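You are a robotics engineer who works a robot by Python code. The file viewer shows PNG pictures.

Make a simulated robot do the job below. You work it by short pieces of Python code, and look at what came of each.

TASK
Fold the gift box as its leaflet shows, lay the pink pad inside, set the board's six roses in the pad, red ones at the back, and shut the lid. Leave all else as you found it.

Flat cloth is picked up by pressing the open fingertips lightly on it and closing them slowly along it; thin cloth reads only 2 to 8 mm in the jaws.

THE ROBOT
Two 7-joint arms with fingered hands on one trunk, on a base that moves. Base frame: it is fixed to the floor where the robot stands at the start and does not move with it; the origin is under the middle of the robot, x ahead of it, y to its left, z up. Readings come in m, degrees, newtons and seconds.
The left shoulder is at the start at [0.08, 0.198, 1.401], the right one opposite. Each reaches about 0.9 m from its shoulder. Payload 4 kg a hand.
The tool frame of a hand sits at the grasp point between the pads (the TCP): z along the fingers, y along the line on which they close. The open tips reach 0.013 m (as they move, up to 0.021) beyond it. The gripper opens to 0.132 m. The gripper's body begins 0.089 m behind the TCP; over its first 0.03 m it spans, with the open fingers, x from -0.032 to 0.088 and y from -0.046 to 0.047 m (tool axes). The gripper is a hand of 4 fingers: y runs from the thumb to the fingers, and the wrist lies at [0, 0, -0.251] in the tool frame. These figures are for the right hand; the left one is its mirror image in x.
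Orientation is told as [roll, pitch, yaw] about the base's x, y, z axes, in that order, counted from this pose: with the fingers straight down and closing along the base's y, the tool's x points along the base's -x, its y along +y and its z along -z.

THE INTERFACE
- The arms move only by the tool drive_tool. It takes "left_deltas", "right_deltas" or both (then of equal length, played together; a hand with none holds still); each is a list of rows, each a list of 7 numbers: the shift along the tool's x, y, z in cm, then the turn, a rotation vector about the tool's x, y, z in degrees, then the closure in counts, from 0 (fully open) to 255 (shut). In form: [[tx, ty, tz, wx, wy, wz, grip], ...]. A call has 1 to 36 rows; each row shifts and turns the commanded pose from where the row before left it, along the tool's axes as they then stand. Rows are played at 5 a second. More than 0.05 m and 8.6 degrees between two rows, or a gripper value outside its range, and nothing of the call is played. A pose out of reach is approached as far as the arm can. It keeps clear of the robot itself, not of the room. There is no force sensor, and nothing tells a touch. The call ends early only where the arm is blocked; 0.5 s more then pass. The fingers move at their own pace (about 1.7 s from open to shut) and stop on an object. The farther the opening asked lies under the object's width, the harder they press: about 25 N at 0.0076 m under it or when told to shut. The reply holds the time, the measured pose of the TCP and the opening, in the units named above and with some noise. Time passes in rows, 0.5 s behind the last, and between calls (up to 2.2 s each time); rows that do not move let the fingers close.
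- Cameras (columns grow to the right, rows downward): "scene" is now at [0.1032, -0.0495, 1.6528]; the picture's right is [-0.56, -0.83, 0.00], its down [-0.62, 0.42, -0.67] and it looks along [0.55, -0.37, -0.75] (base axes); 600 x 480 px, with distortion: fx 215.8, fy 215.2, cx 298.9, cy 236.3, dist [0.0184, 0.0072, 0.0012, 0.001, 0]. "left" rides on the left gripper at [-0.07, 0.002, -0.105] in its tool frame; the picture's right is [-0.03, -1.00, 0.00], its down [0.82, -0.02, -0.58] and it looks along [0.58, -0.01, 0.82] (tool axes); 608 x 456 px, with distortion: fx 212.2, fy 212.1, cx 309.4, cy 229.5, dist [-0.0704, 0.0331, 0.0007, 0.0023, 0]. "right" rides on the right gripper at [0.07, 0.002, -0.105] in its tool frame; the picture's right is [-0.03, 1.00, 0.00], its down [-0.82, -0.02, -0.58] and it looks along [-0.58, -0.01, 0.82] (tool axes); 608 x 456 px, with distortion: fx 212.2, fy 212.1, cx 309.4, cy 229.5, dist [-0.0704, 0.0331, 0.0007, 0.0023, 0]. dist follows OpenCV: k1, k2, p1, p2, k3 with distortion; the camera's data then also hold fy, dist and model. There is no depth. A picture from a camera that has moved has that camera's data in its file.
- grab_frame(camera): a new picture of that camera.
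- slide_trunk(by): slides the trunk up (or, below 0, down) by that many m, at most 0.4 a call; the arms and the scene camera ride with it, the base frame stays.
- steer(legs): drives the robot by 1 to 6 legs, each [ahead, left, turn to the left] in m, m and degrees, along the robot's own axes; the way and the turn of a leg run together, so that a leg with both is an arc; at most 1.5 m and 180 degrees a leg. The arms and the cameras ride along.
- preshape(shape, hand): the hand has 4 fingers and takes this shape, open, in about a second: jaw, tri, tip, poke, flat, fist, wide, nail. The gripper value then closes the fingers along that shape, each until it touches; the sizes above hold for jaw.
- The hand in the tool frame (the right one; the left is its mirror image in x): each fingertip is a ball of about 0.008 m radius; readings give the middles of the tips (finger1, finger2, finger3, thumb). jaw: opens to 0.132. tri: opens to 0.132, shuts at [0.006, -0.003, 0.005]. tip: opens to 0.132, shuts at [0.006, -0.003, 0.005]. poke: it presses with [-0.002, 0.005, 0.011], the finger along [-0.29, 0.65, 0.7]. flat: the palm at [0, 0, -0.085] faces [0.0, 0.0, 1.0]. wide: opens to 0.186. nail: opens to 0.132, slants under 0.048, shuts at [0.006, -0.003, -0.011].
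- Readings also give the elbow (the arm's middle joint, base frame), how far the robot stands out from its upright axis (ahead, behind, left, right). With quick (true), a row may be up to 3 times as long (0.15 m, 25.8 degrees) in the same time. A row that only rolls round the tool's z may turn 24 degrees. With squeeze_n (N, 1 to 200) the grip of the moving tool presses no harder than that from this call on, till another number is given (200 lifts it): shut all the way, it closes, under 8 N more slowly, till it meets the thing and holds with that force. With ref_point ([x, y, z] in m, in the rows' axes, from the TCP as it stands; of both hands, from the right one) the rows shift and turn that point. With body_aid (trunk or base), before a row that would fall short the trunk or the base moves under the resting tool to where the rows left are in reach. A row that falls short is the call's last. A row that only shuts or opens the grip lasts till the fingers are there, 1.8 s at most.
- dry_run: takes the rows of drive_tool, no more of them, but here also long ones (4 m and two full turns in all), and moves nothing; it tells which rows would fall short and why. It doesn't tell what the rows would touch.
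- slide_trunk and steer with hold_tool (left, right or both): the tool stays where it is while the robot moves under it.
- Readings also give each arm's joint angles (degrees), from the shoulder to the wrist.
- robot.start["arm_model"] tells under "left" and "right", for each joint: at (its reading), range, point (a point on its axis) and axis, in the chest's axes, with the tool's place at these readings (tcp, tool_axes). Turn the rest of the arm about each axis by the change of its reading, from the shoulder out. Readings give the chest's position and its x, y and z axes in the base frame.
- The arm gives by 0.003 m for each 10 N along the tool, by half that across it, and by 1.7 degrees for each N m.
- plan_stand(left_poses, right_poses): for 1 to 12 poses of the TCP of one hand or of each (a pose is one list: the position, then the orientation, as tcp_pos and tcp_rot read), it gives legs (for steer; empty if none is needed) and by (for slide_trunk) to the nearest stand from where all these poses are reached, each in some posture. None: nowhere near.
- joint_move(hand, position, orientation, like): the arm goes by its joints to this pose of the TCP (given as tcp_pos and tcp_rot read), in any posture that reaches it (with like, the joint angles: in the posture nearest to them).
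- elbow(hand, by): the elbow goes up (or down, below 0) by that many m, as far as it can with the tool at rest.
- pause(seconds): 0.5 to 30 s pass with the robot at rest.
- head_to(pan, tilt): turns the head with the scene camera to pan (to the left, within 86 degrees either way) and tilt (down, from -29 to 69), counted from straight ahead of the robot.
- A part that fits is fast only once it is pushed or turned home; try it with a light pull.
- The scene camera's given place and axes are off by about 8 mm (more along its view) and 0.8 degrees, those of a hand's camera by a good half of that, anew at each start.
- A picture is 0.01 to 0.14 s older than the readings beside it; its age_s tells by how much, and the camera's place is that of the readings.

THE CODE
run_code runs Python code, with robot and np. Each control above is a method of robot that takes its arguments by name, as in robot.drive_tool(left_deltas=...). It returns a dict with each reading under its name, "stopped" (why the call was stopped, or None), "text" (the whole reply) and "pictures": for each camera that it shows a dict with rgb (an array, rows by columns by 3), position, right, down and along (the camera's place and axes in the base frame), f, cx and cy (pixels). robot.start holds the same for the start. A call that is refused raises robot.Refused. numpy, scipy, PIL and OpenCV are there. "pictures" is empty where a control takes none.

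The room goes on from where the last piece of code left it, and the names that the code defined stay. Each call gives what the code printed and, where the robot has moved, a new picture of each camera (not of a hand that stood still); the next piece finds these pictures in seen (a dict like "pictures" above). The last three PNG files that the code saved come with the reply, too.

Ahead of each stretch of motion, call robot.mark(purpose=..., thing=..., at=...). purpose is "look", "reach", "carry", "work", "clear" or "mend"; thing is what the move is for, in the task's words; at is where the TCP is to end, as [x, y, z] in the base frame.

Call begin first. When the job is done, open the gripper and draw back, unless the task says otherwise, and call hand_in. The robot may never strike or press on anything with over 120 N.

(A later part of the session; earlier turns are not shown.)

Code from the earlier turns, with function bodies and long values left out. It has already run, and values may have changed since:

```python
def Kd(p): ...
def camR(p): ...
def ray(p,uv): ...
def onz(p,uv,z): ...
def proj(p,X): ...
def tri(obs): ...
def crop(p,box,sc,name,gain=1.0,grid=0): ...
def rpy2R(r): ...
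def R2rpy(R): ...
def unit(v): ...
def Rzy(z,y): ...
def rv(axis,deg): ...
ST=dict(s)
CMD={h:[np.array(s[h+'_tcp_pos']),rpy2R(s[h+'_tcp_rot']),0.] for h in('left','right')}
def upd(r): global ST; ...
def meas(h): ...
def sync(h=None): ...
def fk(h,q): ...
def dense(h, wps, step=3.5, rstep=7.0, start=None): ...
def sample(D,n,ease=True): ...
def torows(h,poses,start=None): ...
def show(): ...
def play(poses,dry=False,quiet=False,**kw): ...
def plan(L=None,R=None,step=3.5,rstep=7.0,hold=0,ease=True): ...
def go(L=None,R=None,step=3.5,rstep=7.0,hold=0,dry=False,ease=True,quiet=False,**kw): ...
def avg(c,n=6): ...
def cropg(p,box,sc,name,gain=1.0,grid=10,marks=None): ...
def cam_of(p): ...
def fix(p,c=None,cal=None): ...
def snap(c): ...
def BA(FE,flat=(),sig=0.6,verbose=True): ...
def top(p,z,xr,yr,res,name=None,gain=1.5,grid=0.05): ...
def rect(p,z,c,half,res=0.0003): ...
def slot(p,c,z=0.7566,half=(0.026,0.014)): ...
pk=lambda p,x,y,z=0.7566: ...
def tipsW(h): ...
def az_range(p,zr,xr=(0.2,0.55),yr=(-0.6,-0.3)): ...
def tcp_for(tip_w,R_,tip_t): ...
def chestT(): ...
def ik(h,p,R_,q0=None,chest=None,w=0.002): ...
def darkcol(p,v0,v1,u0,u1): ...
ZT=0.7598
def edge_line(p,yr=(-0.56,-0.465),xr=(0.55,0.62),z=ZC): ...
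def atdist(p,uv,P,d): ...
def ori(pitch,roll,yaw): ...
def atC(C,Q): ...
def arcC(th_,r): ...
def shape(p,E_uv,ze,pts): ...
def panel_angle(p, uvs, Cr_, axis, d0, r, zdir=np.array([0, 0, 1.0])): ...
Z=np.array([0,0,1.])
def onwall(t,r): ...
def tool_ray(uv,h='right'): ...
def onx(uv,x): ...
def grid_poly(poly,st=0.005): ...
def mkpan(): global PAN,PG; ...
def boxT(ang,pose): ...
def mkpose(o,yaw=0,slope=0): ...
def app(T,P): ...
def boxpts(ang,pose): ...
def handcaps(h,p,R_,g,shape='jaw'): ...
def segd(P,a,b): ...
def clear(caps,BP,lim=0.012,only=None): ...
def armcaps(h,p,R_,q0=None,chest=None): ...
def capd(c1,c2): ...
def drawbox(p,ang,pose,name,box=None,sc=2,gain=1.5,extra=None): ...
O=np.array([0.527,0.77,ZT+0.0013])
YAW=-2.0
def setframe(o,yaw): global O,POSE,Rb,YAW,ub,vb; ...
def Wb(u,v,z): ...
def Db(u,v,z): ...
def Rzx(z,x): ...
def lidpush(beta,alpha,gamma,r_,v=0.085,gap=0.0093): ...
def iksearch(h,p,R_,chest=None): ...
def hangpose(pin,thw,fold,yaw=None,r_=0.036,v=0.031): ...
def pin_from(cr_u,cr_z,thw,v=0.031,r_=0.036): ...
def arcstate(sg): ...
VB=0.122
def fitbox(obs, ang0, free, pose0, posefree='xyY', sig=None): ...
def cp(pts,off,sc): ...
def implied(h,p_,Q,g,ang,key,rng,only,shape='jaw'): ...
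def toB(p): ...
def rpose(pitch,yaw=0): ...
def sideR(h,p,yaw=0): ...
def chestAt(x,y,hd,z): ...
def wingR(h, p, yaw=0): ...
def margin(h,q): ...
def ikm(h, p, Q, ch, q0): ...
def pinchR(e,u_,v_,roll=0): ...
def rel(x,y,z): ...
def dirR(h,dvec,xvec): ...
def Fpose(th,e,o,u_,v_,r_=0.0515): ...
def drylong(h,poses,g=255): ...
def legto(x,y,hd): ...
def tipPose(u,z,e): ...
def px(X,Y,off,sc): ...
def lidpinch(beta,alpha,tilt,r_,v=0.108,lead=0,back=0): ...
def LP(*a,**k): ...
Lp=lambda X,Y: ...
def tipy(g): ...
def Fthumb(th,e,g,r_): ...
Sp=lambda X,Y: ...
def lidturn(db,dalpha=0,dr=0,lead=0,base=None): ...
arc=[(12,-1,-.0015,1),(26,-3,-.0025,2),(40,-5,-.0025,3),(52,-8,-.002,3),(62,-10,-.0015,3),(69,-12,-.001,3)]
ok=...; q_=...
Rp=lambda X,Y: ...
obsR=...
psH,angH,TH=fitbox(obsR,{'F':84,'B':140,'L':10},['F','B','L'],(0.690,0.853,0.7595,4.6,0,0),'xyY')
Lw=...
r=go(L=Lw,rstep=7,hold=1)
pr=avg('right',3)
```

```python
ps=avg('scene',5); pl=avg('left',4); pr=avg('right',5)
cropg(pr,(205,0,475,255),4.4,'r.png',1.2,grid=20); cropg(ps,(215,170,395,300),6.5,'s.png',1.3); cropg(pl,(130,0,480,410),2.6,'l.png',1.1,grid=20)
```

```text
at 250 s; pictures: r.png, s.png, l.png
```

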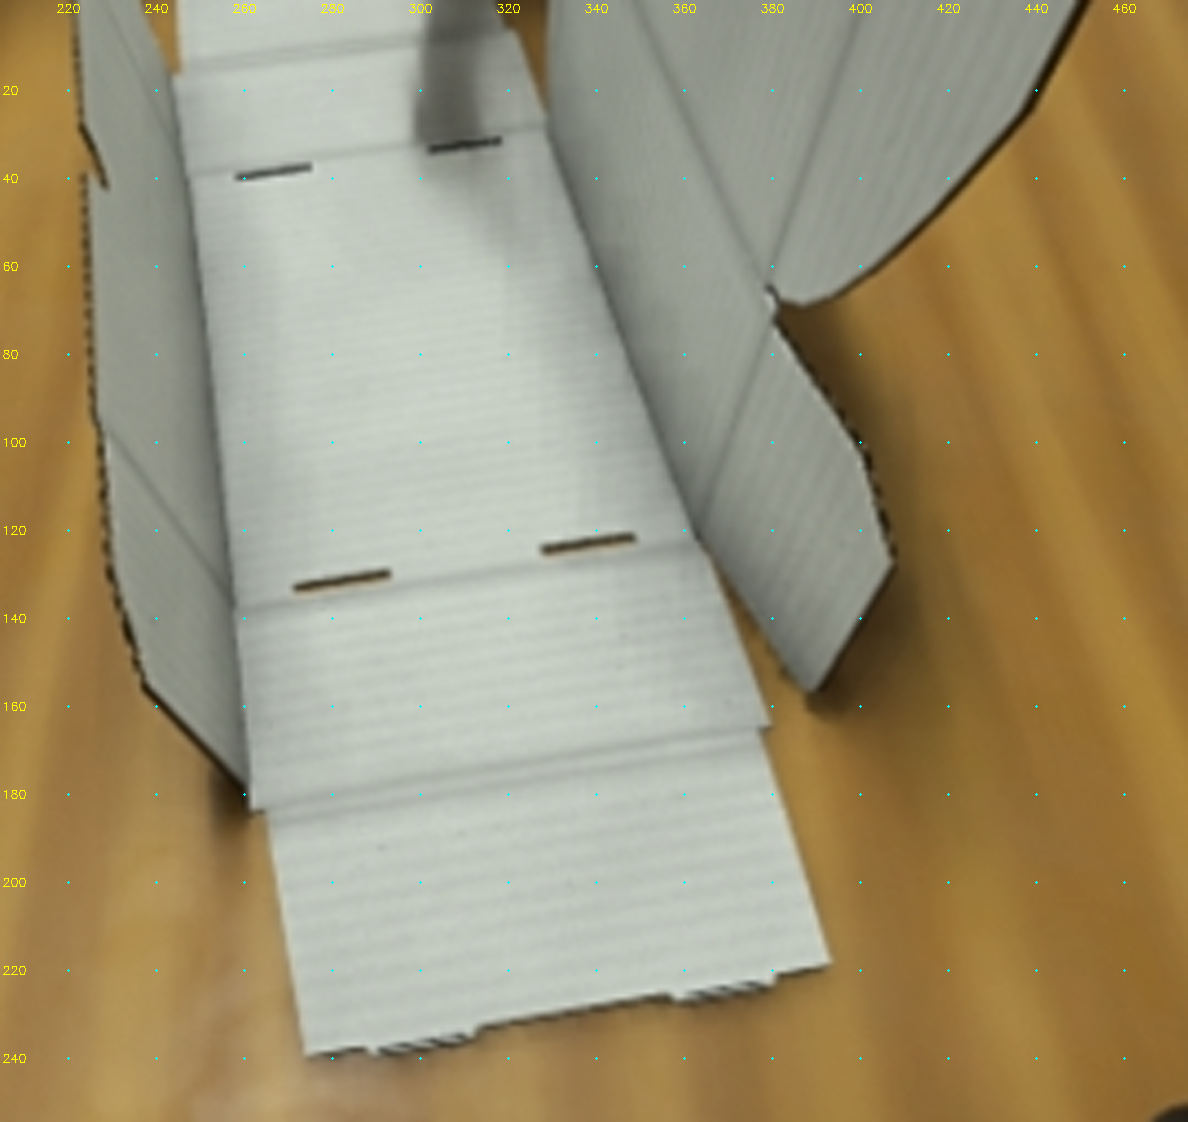

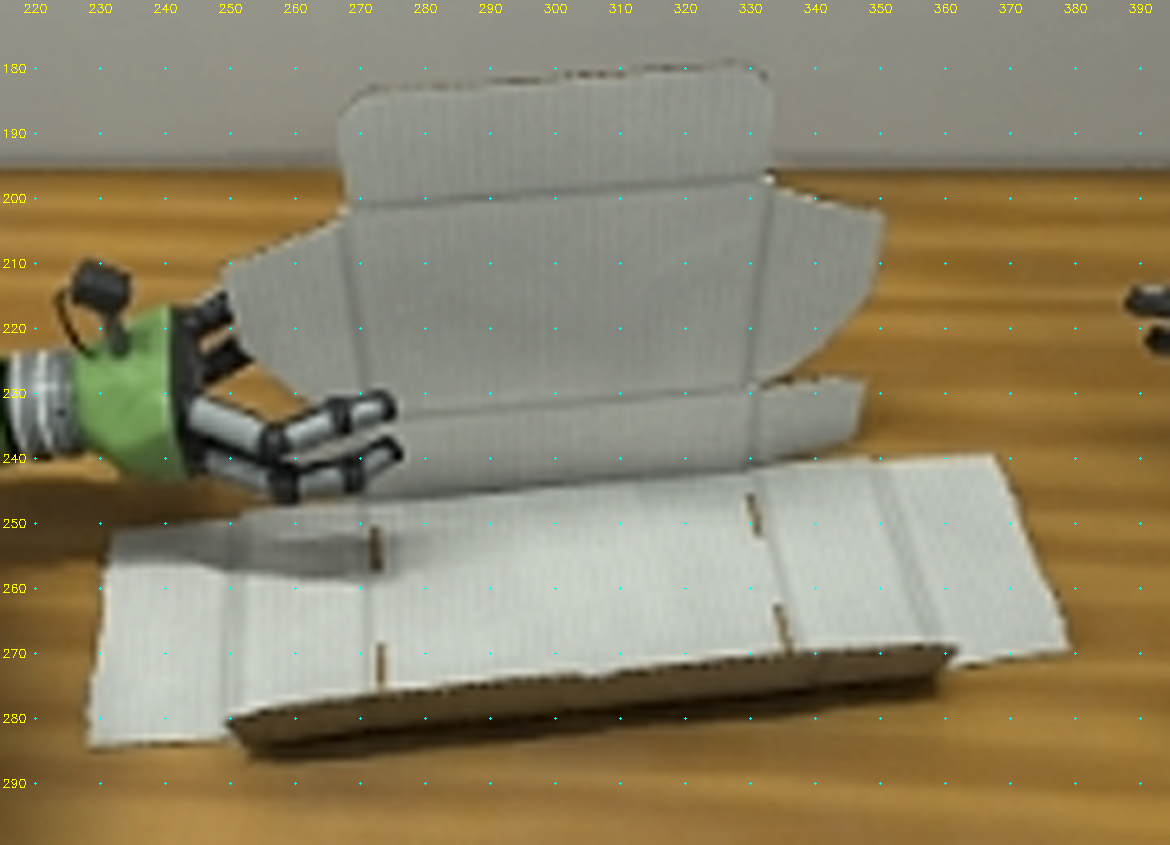

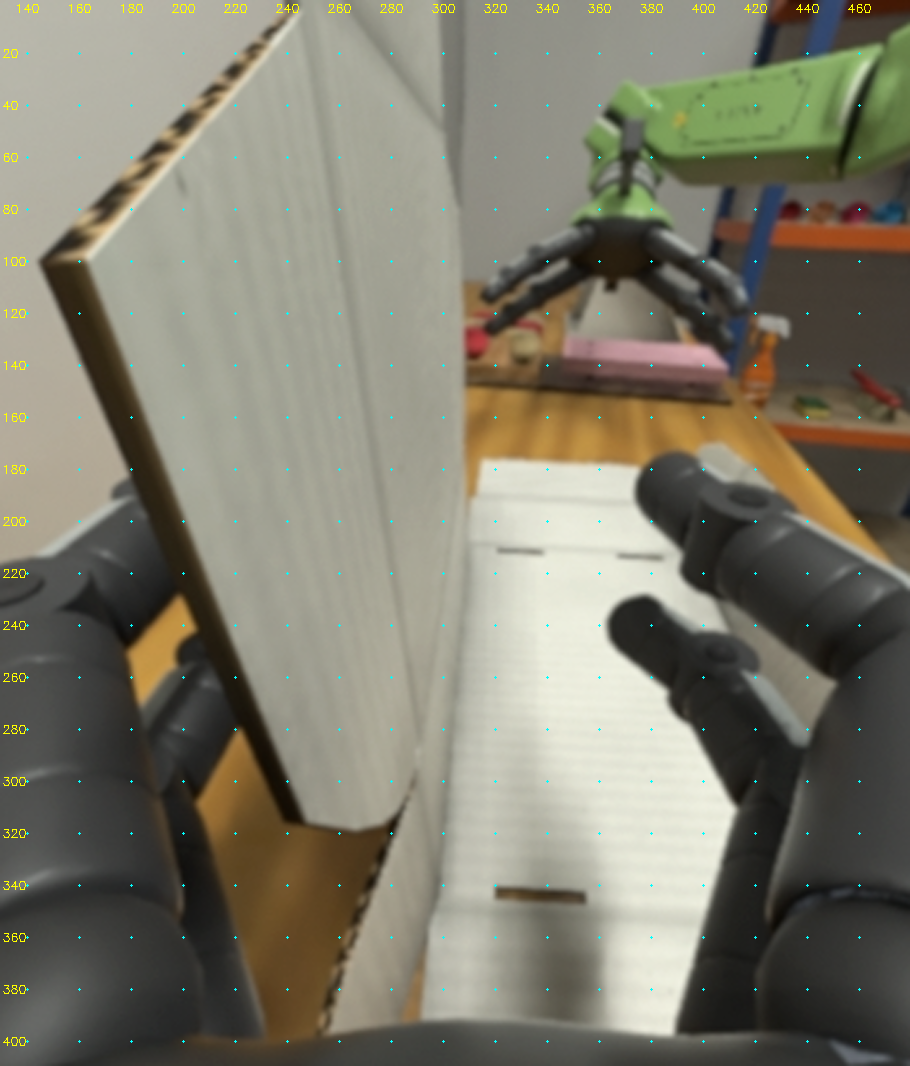

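```python
A=lambda *a:np.array(a,float)
obsR=[(pr,'base',(.038,.116),A(266.7,38.5)),(pr,'base',(.12,.116),A(310.3,32.5)),(pr,'base',(.038,-.116),A(282.3,131.5)),(pr,'base',(.12,-.116),A(338.3,123)),(pr,'F',(-.072,0,0),A(223.3,33)),(pr,'EFr',(-.052,-.192,0),A(237.5,155.5)),(pr,'EBr',(.21,-.192,0),A(407.5,127)),(pr,'EBr',(.16,-.192,0),A(389,157.5)),(pr,'B',(.2305,-.113),A(379.5,66)),(pr,'Sr',(0,-.2025),A(261.3,184)),(pr,'Sr',(.158,-.2025),A(379.3,164.3)),(pr,'Dr',(.2975,-.174),A(438,23))]
psH,angH,TH=fitbox(obsR,{'F':80,'B':84,'EBr':-15},['F','B','L','EBr','EFr'],(0.697,0.855,0.7595,4.3,0,0),'xyzY')
q=fix(pr); Ti=np.linalg.inv(TH)
for n,uv in dict(innerF=(273.7,239.5),innerB=(393.5,218.5),tab1a=(289,239),tab1b=(313,235),tab2a=(358,226.5),tab2b=(381,222.5),stepF=(265,183.5),stepB=(377,165),c1=(320,171.5),c2=(320,175),S=(310,131.3),sl0=(271.3,133),sl1=(293.2,129.8),sl2=(327.7,124.6),sl3=(349,121.5)).items():
    print(n,app(Ti,onz(q,[uv],psH[2]+.0012)[0]).round(4))
print('EBl bottom edge',app(Ti,onz(fix(pl),[(298,350),(285,392)],psH[2]+.003)).round(4))
```

```text
pose [0.6969 0.857  0.756  4.6426 0.     0.    ] {'F': 75.3, 'B': 84.2, 'L': -0.7, 'EBr': -13.7, 'EFr': -1.4} res [1.1 1.1 1.5 1.4 0.4 0.1 0.6 1.1 0.3 0.7 1.2 0.4]
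innerF [ 0.0068 -0.2792  0.0012]
innerB [ 0.1519 -0.2793  0.0012]
tab1a [ 0.0245 -0.2819  0.0012]
tab1b [ 0.0529 -0.2822  0.0012]
tab2a [ 0.1072 -0.2815  0.0012]
tab2b [ 0.1356 -0.2815  0.0012]
stepF [ 0.0045 -0.2017  0.0012]
stepB [ 0.1545 -0.2012  0.0012]
c1 [ 0.0779 -0.1974  0.0012]
c2 [ 0.0769 -0.2027  0.0012]
S [ 0.0772 -0.1268  0.0012]
sl0 [ 0.0218 -0.1185  0.0012]
sl1 [ 0.0538 -0.1191  0.0012]
sl2 [ 0.1048 -0.1192  0.0012]
sl3 [ 0.1368 -0.1192  0.0012]
EBl bottom edge [[0.154  0.1119 0.003 ]
 [0.1613 0.1444 0.003 ]]
at 250 s; pictures: none, as the robot has not moved
```

```python
prA=pr
r=upd(robot.pause(seconds=6))
pr=avg('right',5); pl=avg('left',3)
a=prA['rgb'].astype(float); b=pr['rgb'].astype(float)
ov=np.dstack([a.mean(2),b.mean(2),b.mean(2)]).astype('u1')
cropg(ov,(205,0,475,255),4.4,'r.png',1.2,grid=20); cropg(pr,(205,0,475,255),4.4,'r2.png',1.2,grid=20)
show()
```

```text
left [0.8351 0.9674 0.89  ] [ -8.2 -89.1 -74.4] open 0.0687 err mm [ 0.4  2.7 -0.2] deg 0.3 q [17.4, 24.0, 28.9, 29.2, 129.4, -120.7, 33.1]
right [0.7689 0.5471 0.8719] [ -0.3  54.9 -95.1] open 0.1845 err mm [1.7 0.3 0.8] deg 0.2 q [34.1, 37.5, 38.6, 12.4, 113.3, -151.8, 42.8]
t 255.8 base [0.2094, 0.8825, -2.5] chest [0.2141, 0.8831, 1.1992]
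at 256 s; pictures: scene, r.png, r2.png
```

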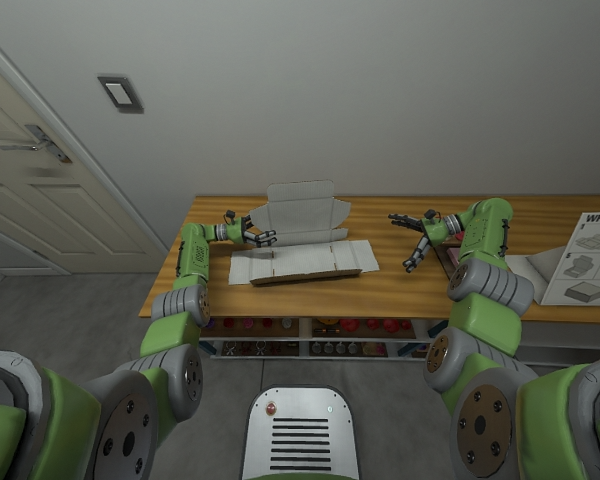

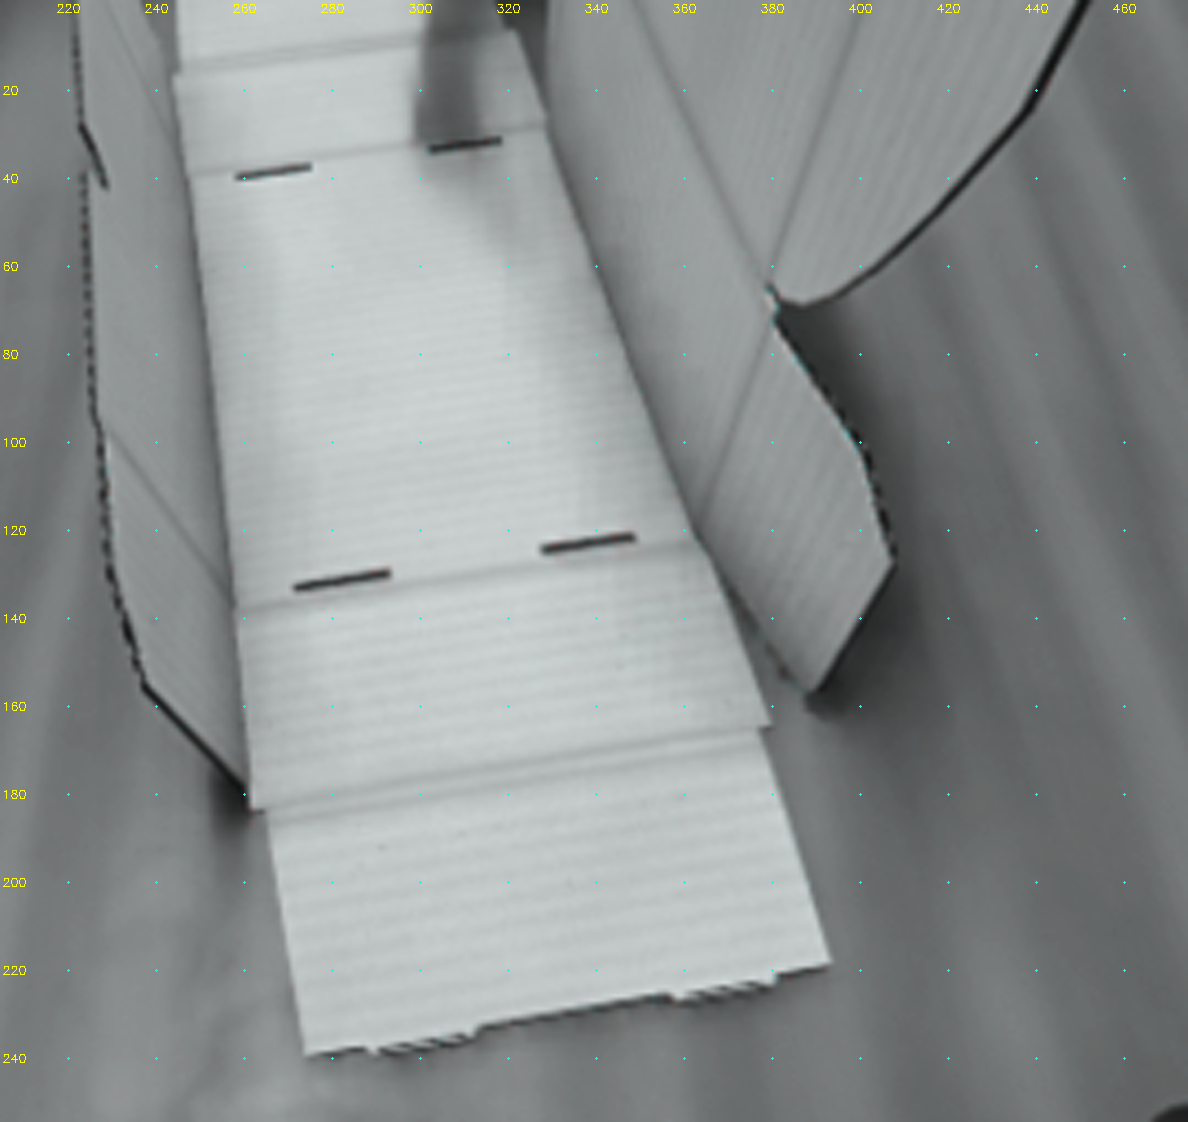

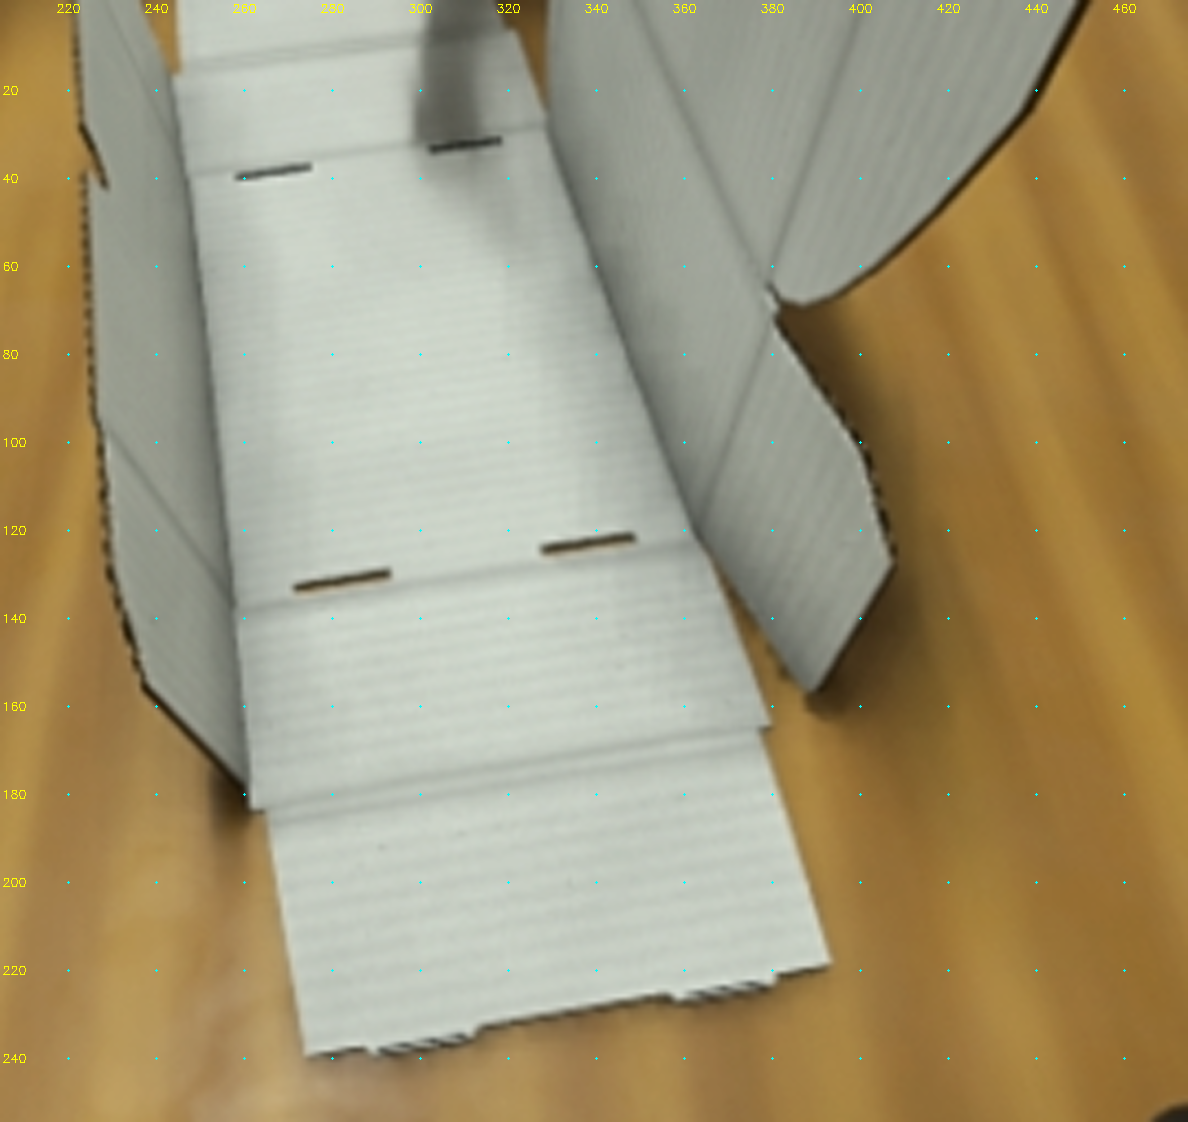

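```python
setframe([0.6965,0.8555,ZT+0.0013],4.6)
SG={'left':1,'right':-1}
def wideTip(g):
    a=g/255; return 0.101*(1-a)+0.0065*a, -0.012*(1-a)+0.005*a
def earPose(h,v,g,u=0.079,pitch=14,yaw=0,zlow=0.0135):
    # v: |v| of the middle between upper and lower tips; yaw>0: far tips lead
    s=SG[h]; Q=rv(Z,-s*yaw)@sideR(h,pitch); mid=Wb(u,s*v,zlow+0.018*np.cos(np.radians(pitch)))
    return mid-Q[:,2]*wideTip(g)[1],Q
def wpose(h,A_,B_,u,yaw=0):
    # A_,B_: (d,z) of lower/outer and upper/inner tip centres
    s=SG[h]; A_=np.array(A_); B_=np.array(B_); dv=B_-A_; pitch=np.degrees(np.arctan2(dv[0],dv[1])); g=255*(1-(np.linalg.norm(dv)/2-0.0065)/0.0675)
    Q=wingR(h,pitch,yaw); m=(A_+B_)/2; return Wb(u,s*(VB-m[0]),m[1])-Q[:,2]*0.005,Q,float(np.clip(g,0,255))
tR=[('capture',*earPose('right',.195,0,.101,14,7.5)),('ear0',*earPose('right',.18,0)),('ear1',*earPose('right',.08,200)),('lift0',Wb(.05,-.25,.055),wingR('right',12,20)),('lift1',*wpose('right',(-.0093,.055),(-.0093,.13),.05)[:2]),('r90',*wpose('right',(-.0093,.055),(.055,.0876),.05)[:2]),('r180',*wpose('right',(-.0093,.035),(.017,.035),.079)[:2])]
tL=[('lid',*lidpinch(88,5,1,.13,.104)),('H1',Wb(0,.03,.056),sideR('left',90))]
for us,vs,cz,dh in[(.425,0,1.20,0),(.41,0,1.20,0),(.41,-.03,1.20,0),(.425,-.03,1.17,0),(.41,-.02,1.17,0),(.42,-.02,1.20,4)]:
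    ch=(Wb(-us,vs,cz-O[2]),rv(Z,YAW+dh)); print('stance',us,vs,cz,dh,ch[0].round(3))
    for h,T_,q0 in(('right',tR,[30,19,33,23,129,-151,39.]),('left',tL,[17,24,29,29,129,-120,33.])):
        out=[]
        for n,p,Q in T_:
            q,e=ikm(h,p,Q,ch,np.array(q0)); out.append(f"{n} e{e:.1f} j6 {q[5]:.0f} j7 {q[6]:.0f} m{margin(h,q).min():.0f}")
        print('   ',' | '.join(out))
```

```text
stance 0.425 0 1.2 0 [0.273 0.821 1.2  ]
    capture e0.0 j6 -153 j7 35 m11 | ear0 e0.0 j6 -145 j7 37 m19 | ear1 e0.0 j6 -131 j7 35 m33 | lift0 e0.0 j6 -140 j7 -52 m24 | lift1 e0.1 j6 -154 j7 -40 m10 | r90 e0.0 j6 -145 j7 -23 m19 | r180 e0.0 j6 -141 j7 -25 m23
    lid e0.0 j6 -129 j7 40 m26 | H1 e0.0 j6 -149 j7 87 m15
stance 0.41 0 1.2 0 [0.288 0.823 1.2  ]
    capture e0.0 j6 -156 j7 38 m8 | ear0 e0.0 j6 -147 j7 38 m17 | ear1 e0.0 j6 -132 j7 37 m32 | lift0 e0.0 j6 -143 j7 -51 m21 | lift1 e0.1 j6 -156 j7 -39 m8 | r90 e0.0 j6 -147 j7 -22 m17 | r180 e0.0 j6 -143 j7 -23 m21
    lid e0.0 j6 -130 j7 43 m27 | H1 e0.0 j6 -150 j7 89 m14
stance 0.41 -0.03 1.2 0 [0.29  0.793 1.2  ]
    capture e0.0 j6 -152 j7 38 m12 | ear0 e0.0 j6 -141 j7 35 m23 | ear1 e0.0 j6 -127 j7 35 m37 | lift0 e0.0 j6 -139 j7 -48 m25 | lift1 e0.0 j6 -147 j7 -45 m17 | r90 e0.0 j6 -144 j7 -20 m20 | r180 e0.0 j6 -142 j7 -20 m22
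    lid e0.0 j6 -136 j7 44 m25 | H1 e0.0 j6 -151 j7 85 m13
stance 0.425 -0.03 1.17 0 [0.275 0.792 1.17 ]
    capture e0.0 j6 -154 j7 43 m10 | ear0 e0.0 j6 -142 j7 40 m22 | ear1 e0.0 j6 -127 j7 39 m37 | lift0 e0.0 j6 -139 j7 -42 m25 | lift1 e0.0 j6 -146 j7 -41 m18 | r90 e0.0 j6 -149 j7 -15 m15 | r180 e0.0 j6 -146 j7 -17 m18
    lid e0.0 j6 -135 j7 47 m25 | H1 e0.0 j6 -155 j7 88 m6
stance 0.41 -0.02 1.17 0 [0.289 0.803 1.17 ]
    capture e0.0 j6 -158 j7 46 m6 | ear0 e0.0 j6 -146 j7 42 m18 | ear1 e0.0 j6 -131 j7 41 m33 | lift0 e0.0 j6 -142 j7 -46 m22 | lift1 e0.0 j6 -151 j7 -38 m13 | r90 e0.0 j6 -151 j7 -14 m13 | r180 e0.0 j6 -148 j7 -16 m16
    lid e0.0 j6 -134 j7 47 m25 | H1 e0.1 j6 -155 j7 90 m5
stance 0.42 -0.02 1.2 4 [0.279 0.802 1.2  ]
    capture e0.0 j6 -155 j7 39 m9 | ear0 e0.0 j6 -145 j7 37 m19 | ear1 e0.0 j6 -130 j7 36 m34 | lift0 e0.0 j6 -140 j7 -52 m24 | lift1 e0.0 j6 -152 j7 -42 m12 | r90 e0.0 j6 -146 j7 -21 m18 | r180 e0.0 j6 -143 j7 -21 m21
    lid e0.0 j6 -132 j7 40 m25 | H1 e0.0 j6 -149 j7 84 m15
at 256 s; pictures: none, as the robot has not moved
```

```python
robot.mark(purpose='reach',thing='right ears of the gift box',at=Wb(.079,-.19,.03).tolist())
r=upd(robot.steer(legs=[legto(0.270,0.811,4.6)],hold_tool='both')); print(r['stopped']); show()
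pr=avg('right',3); drawbox(pr,{'F':76,'B':84,'EBr':-14,'EBl':-12},POSE,'r.png',(100,0,540,330),2.5,1.2)
```

```text
None
left [0.8347 0.9672 0.89  ] [ -3.5 -89.2 -78.9] open 0.0687 err mm [ 0.   2.5 -0.2] deg 0.2 q [18.1, 18.4, 34.1, 30.7, 136.5, -133.3, 41.8]
right [0.7692 0.5465 0.8709] [ -0.5  54.9 -95.2] open 0.1845 err mm [ 2.  -0.3 -0.2] deg 0.3 q [41.4, -1.3, 83.1, 9.8, 119.7, -157.8, 50.7]
t 258.4 base [0.268, 0.8128, 4.8] chest [0.2743, 0.813, 1.2007]
at 258 s; pictures: scene, left, r.png
```

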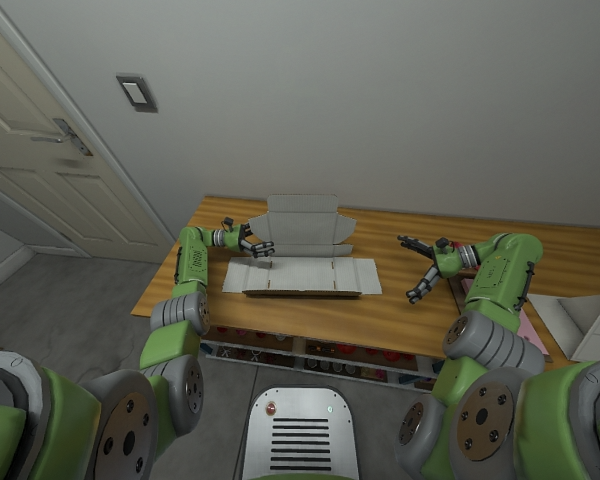

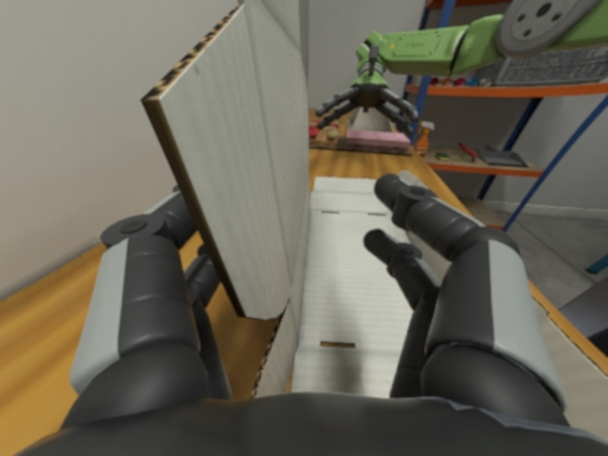

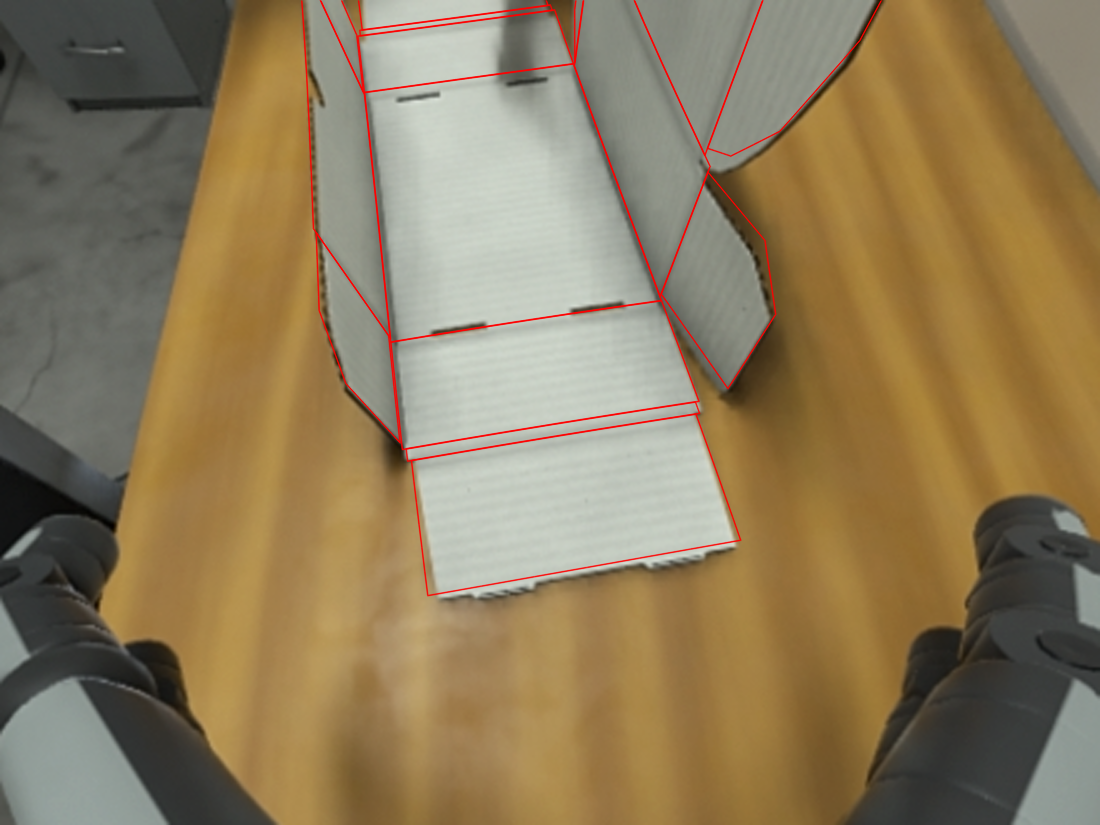

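```python
setframe([0.6965,0.8515,ZT+0.0013],4.6)
def wideTip(g):
    y=0.0065+0.0945*(1-g/255); return y,(0.005 if y<0.074 else 0.005-0.017*(y-.074)/.027)
def gWide(y): return float(np.clip(255*(1-(y-0.0065)/0.0945),0,255))
print(toB(CMD['left'][0]).round(4),toB(meas('left')[0]).round(4))
dL=np.array([0,-0.002,0])
Lw=[(*LP(88,2,1,.13,.107),255)]
Rw=[(*earPose('right',.222,0,.101,14,7.5,0.016),0)]
print(clear(handcaps('right',*Rw[0][:3],'wide'),boxpts({'F':76,'B':88,'EBr':-14},POSE),0.02))
r=go(L=Lw,R=Rw,dry=True)
if r['text'].startswith('every'):
    r=go(L=Lw,R=Rw,step=3,rstep=5,hold=1,quiet=True)
    r=go(L=[(*LP(90,2,1,.1275,.107),255)]); print(ST['left_fingertips'])
    pr=avg('right',3); drawbox(pr,{'F':76,'B':90,'EBr':-14,'EBl':-12},POSE,'r.png',(0,0,608,400),2,1.2)
```

```text
[0.1468 0.1018 0.1291] [0.147  0.1042 0.1289]
{'EBr': (18.1, '+f3'), 'Ir': (6.9, '-t3'), 'bench': (9.3, '-f3')}
every row is in reach
left fingertips at the last pose, as now bent (base frame): [[0.894, 0.975, 0.907], [0.892, 0.974, 0.871], [0.809, 0.964, 0.874], [0.81, 0.965, 0.91]]
right fingertips at the last pose, as now bent (base frame): [[0.916, 0.663, 0.811], [0.917, 0.654, 0.776], [0.718, 0.612, 0.777], [0.718, 0.619, 0.813]]
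left [0.846  0.9751 0.8912] [-170.6  -89.2   87.2] open 0.0073 err mm [1.  2.3 2.7] deg 0.2 q [18.4, 25.6, 29.7, 24.0, 138.6, -135.8, 40.0]
right [0.8135 0.6486 0.7927] [ -0.9  76.  -78.8] open 0.1845 err mm [ 1.  -1.1  1. ] deg 0.2 q [28.2, 43.1, 12.3, 11.1, 124.8, -152.9, 29.8]
t 261.9 base [0.2679, 0.8129, 4.8] chest [0.2733, 0.8125, 1.1958]
[[-0.0179, 0.0057, 0.0015], [0.0182, 0.0062, 0.0016], [0.0177, -0.0066, 0.0032], [-0.0179, -0.0064, 0.0032]]
at 262 s; pictures: scene, right, left, r.png
```

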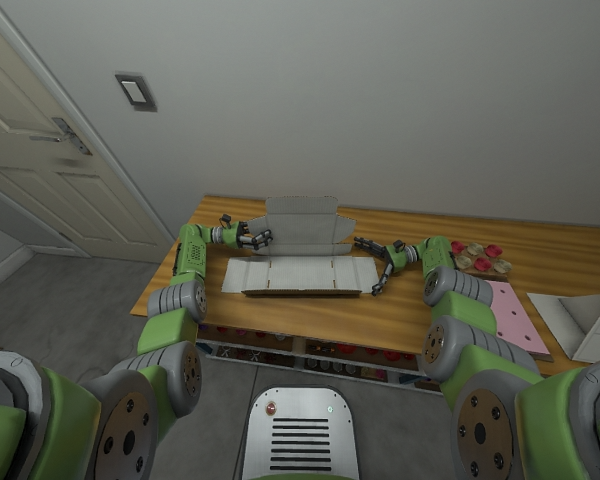

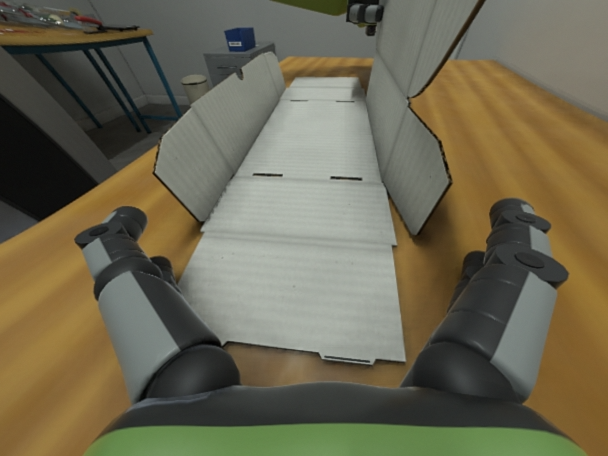

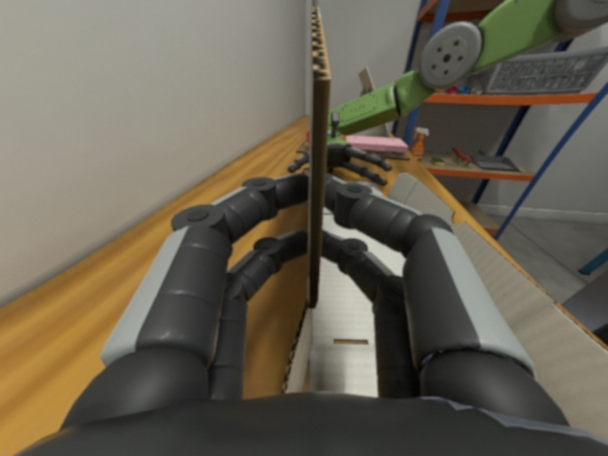

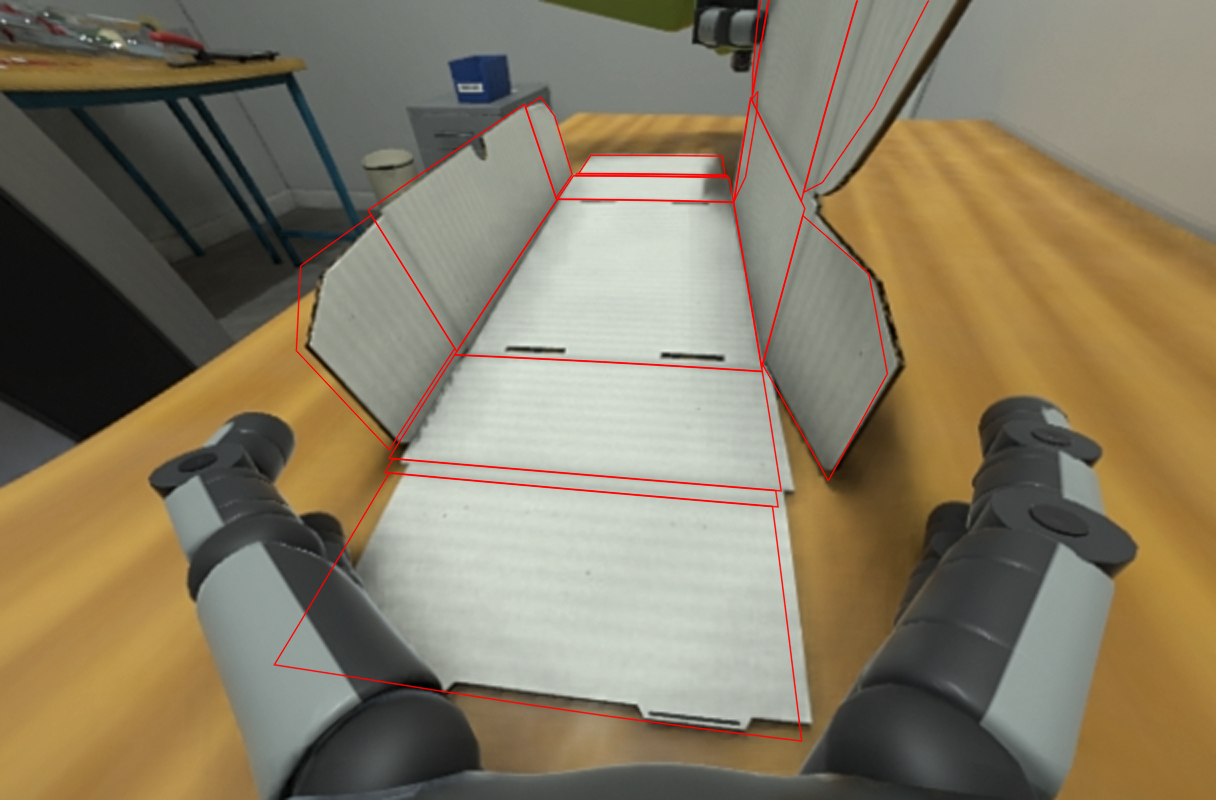

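```python
Rp=lambda X,Y:px(X,Y,(0,0),2)
obsR=[(pr,'base',(.038,.116),Rp(598,201)),(pr,'base',(.12,.116),Rp(691,203)),(pr,'base',(.038,-.116),Rp(536,350)),(pr,'base',(.12,-.116),Rp(692,357)),(pr,'F',(-.072,0,0),Rp(479,137)),(pr,'EFr',(-.052,-.192,0),Rp(307,347)),(pr,'EFr',(-.002,-.192,0),Rp(402,447)),(pr,'EBr',(.21,-.192,0),Rp(902,368)),(pr,'EBr',(.16,-.192,0),Rp(832,473)),(pr,'B',(.2305,-.113),Rp(816,196)),(pr,'Sr',(.158,-.2025),Rp(794,491)),(pr,'Ir',(.152,-.276),Rp(812,722))]
psH,angH,TH=fitbox(obsR,{'F':76,'B':90,'EBr':-14},['F','B','EBr','EFr'],(0.70,0.8515,0.7611,4.6,0,0),'xyzY')
psH,angH,TH=fitbox(obsR,{'F':76,'B':90,'EBr':-14},['F','B','EBr','EFr'],(0.70,0.8515,0.7611,4.6,0,0),'xyY')
cropg(pr,(200,320,420,385),5,'r.png',1.1)
```

```text
pose [0.6987 0.8546 0.7609 5.2057 0.     0.    ] {'F': 77.1, 'B': 87.0, 'EBr': -13.0, 'EFr': -2.0} res [0.9 1.3 1.9 1.9 0.8 1.3 2.4 0.5 0.7 1.8 2.7 0.3]
pose [0.6986 0.8545 0.7611 5.2023 0.     0.    ] {'F': 77.1, 'B': 87.0, 'EBr': -13.0, 'EFr': -1.9} res [1.1 1.4 2.1 2.  0.9 1.1 2.5 0.4 0.6 1.5 2.7 0.3]
at 262 s; pictures: r.png
```

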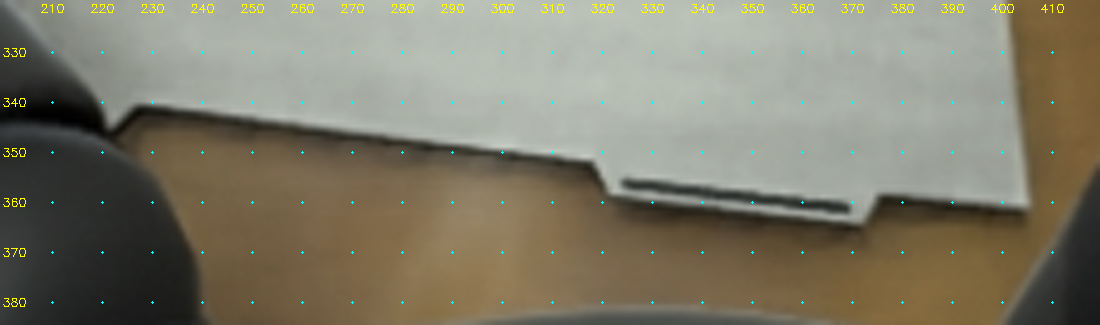

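```python
setframe([0.6986,0.8545,ZT+0.0013],5.2)
Rw=[(*earPose('right',.199,0,.099,14,7.5,.0135),0,1.2),(*earPose('right',.197,0,.071,14,7.5,.0135),0,1.2),(*earPose('right',.181,0,.072,14,0,.0135),0,1.0)]
for w in Rw: print(clear(handcaps('right',*w[:3],'wide'),boxpts({'F':77,'B':88,'EBr':-13,'EFr':-2},POSE),0.012))
robot.mark(purpose='reach',thing='right ears of the gift box',at=Rw[-1][0].tolist())
r=go(R=Rw,rstep=4); print(toB(tipsW('right')).round(4))
pr=avg('right',3); drawbox(pr,{'F':77,'B':88,'EBr':-4,'EFr':-2},POSE,'r.png',(0,0,608,400),2,1.2)
```

```text
{'EFr': (10.5, '+t3'), 'EBr': (7.0, '+f2'), 'Rr': (10.3, '-t3'), 'Ir': (5.0, '-t3'), 'bench': (6.8, '-f3')}
{'EFr': (11.6, '+t3'), 'EBr': (-5.6, '-f3'), 'Sr': (9.3, '-f3'), 'Rr': (9.3, '-f2'), 'Ir': (9.4, '-f2'), 'bench': (6.8, '-f3')}
{'EFr': (-4.9, '+t2'), 'EBr': (-7.1, '-f3'), 'Sr': (9.2, '-f3'), 'Rr': (8.4, '-f2'), 'Ir': (8.9, '-f2'), 'bench': (6.8, '-f3')}
left [0.8457 0.9763 0.8889] [-168.4  -89.1   84.9] open 0.0073 err mm [0.7 3.5 0.4] deg 0.2 q [18.4, 26.2, 29.1, 23.6, 138.6, -135.9, 39.8]
right [0.787  0.6918 0.7876] [ -1.2  75.9 -86.1] open 0.1862 err mm [ 1.3 -0.6 -1.6] deg 0.3 q [26.6, 10.2, 42.8, 22.9, 126.0, -144.8, 36.2]
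t 264.6 base [0.2679, 0.813, 4.8] chest [0.2735, 0.8123, 1.1984]
[[ 0.1765 -0.1791  0.0472]
 [ 0.175  -0.1864  0.0108]
 [-0.0281 -0.1859  0.0123]
 [-0.0288 -0.1797  0.0483]]
at 265 s; pictures: scene, right, r.png
```

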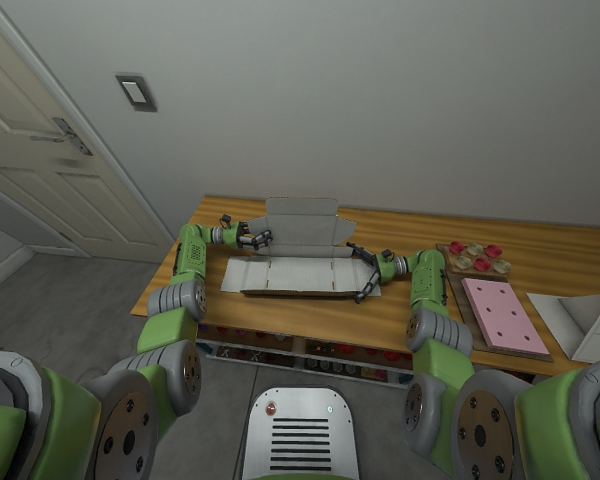

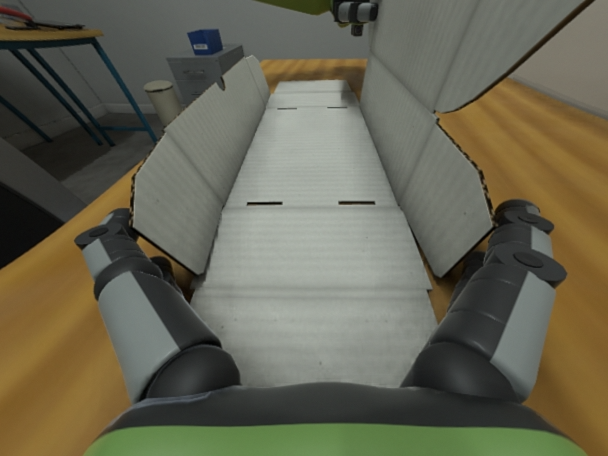

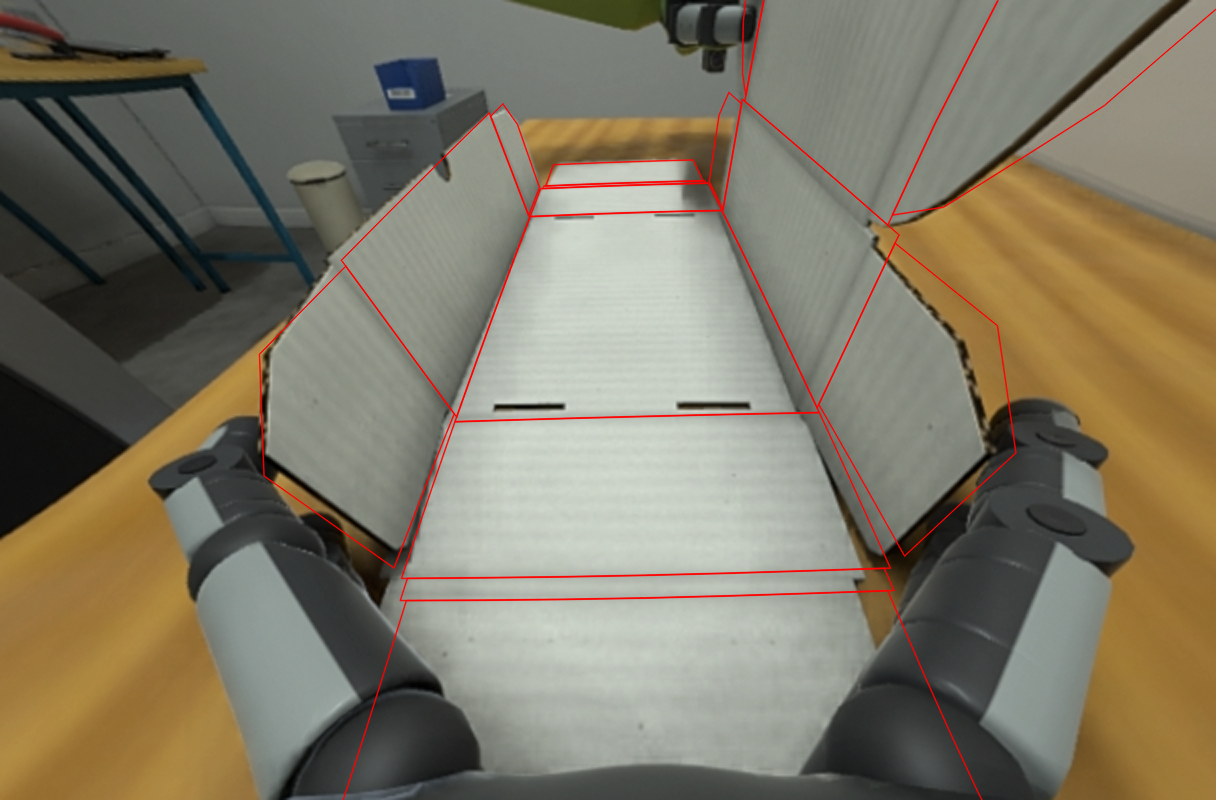

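```python
obsR=[(pr,'base',(.038,.116),Rp(574,217)),(pr,'base',(.12,.116),Rp(674,214)),(pr,'base',(.038,-.116),Rp(529,407)),(pr,'base',(.12,-.116),Rp(714,405)),(pr,'F',(-.072,0,0),Rp(440,154)),(pr,'EFr',(-.052,-.192,0),Rp(266,455)),(pr,'EFr',(-.002,-.192,0),Rp(403,556)),(pr,'EBr',(.21,-.192,0),Rp(988,455)),(pr,'EBr',(.16,-.192,0),Rp(879,560)),(pr,'B',(.2305,-.113),Rp(871,224)),(pr,'Sr',(.158,-.2025),Rp(864,579))]
psH,angH,TH=fitbox(obsR,{'F':76,'B':90,'EBr':-10},['F','B','EBr','EFr'],(0.697,0.8545,0.7611,4.6,0,0),'xyY')
setframe([psH[0],psH[1],ZT+0.0013],psH[3])
def earRows(h,path,zlow=.0145):
    out=[]
    for y,vup,u in path:
        g=gWide(y); out.append((*earPose(h,vup+.0044,g,u,14,0,zlow),g))
    return out
path=[(.094,.176,.078),(.086,.175,.078),(.078,.175,.078),(.070,.174,.078),(.062,.173,.078),(.054,.170,.078),(.046,.166,.078),(.038,.160,.078),(.031,.151,.078),(.026,.140,.078),(.023,.128,.078),(.023,.116,.078),(.027,.104,.078),(.033,.094,.078),(.040,.086,.078),(.046,.080,.078)]
rows=earRows('right',path)
r=play({'right':rows},dry=True)
if r['text'].startswith('every'):
    robot.mark(purpose='work',thing='right ears of the gift box',at=rows[-1][0].tolist())
    r=play({'right':rows}); print(toB(tipsW('right')).round(4))
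    pr=avg('right',3); drawbox(pr,{'F':72,'B':88,'EBr':150,'EFr':135},POSE,'r.png',(0,0,608,400),2,1.2)
    ps=avg('scene',3); cropg(ps,(210,180,450,310),5,'s.png',1.3,grid=1000)
```

```text
pose [0.6943 0.858  0.7611 3.6444 0.     0.    ] {'F': 77.6, 'B': 86.4, 'EBr': -4.9, 'EFr': 5.2} res [1.4 1.  1.7 1.5 1.  1.2 4.4 0.3 1.2 1.9 5.7]
every row is in reach
right fingertips at the last pose, as now bent (base frame): [[0.884, 0.77, 0.814], [0.882, 0.763, 0.778], [0.679, 0.751, 0.779], [0.679, 0.757, 0.815]]
left [0.8456 0.9763 0.8891] [-175.2  -89.    91.8] open 0.0074 err mm [0.6 3.5 0.6] deg 0.0 q [18.5, 26.0, 29.2, 23.8, 138.5, -135.8, 39.7]
right [0.7801 0.7732 0.7945] [ -0.8  75.9 -87.3] open 0.0809 err mm [ 2.3 -0.7  0.2] deg 0.3 q [17.4, -2.3, 49.2, 33.8, 119.5, -129.1, 33.3]
t 269.0 base [0.2679, 0.8129, 4.8] chest [0.273, 0.8132, 1.1983]
[[ 0.1315 -0.0813  0.0494]
 [ 0.1275 -0.0903  0.0146]
 [ 0.0344 -0.09    0.0148]
 [ 0.0306 -0.0796  0.0493]]
at 269 s; pictures: scene, right, left, r.png, s.png
```

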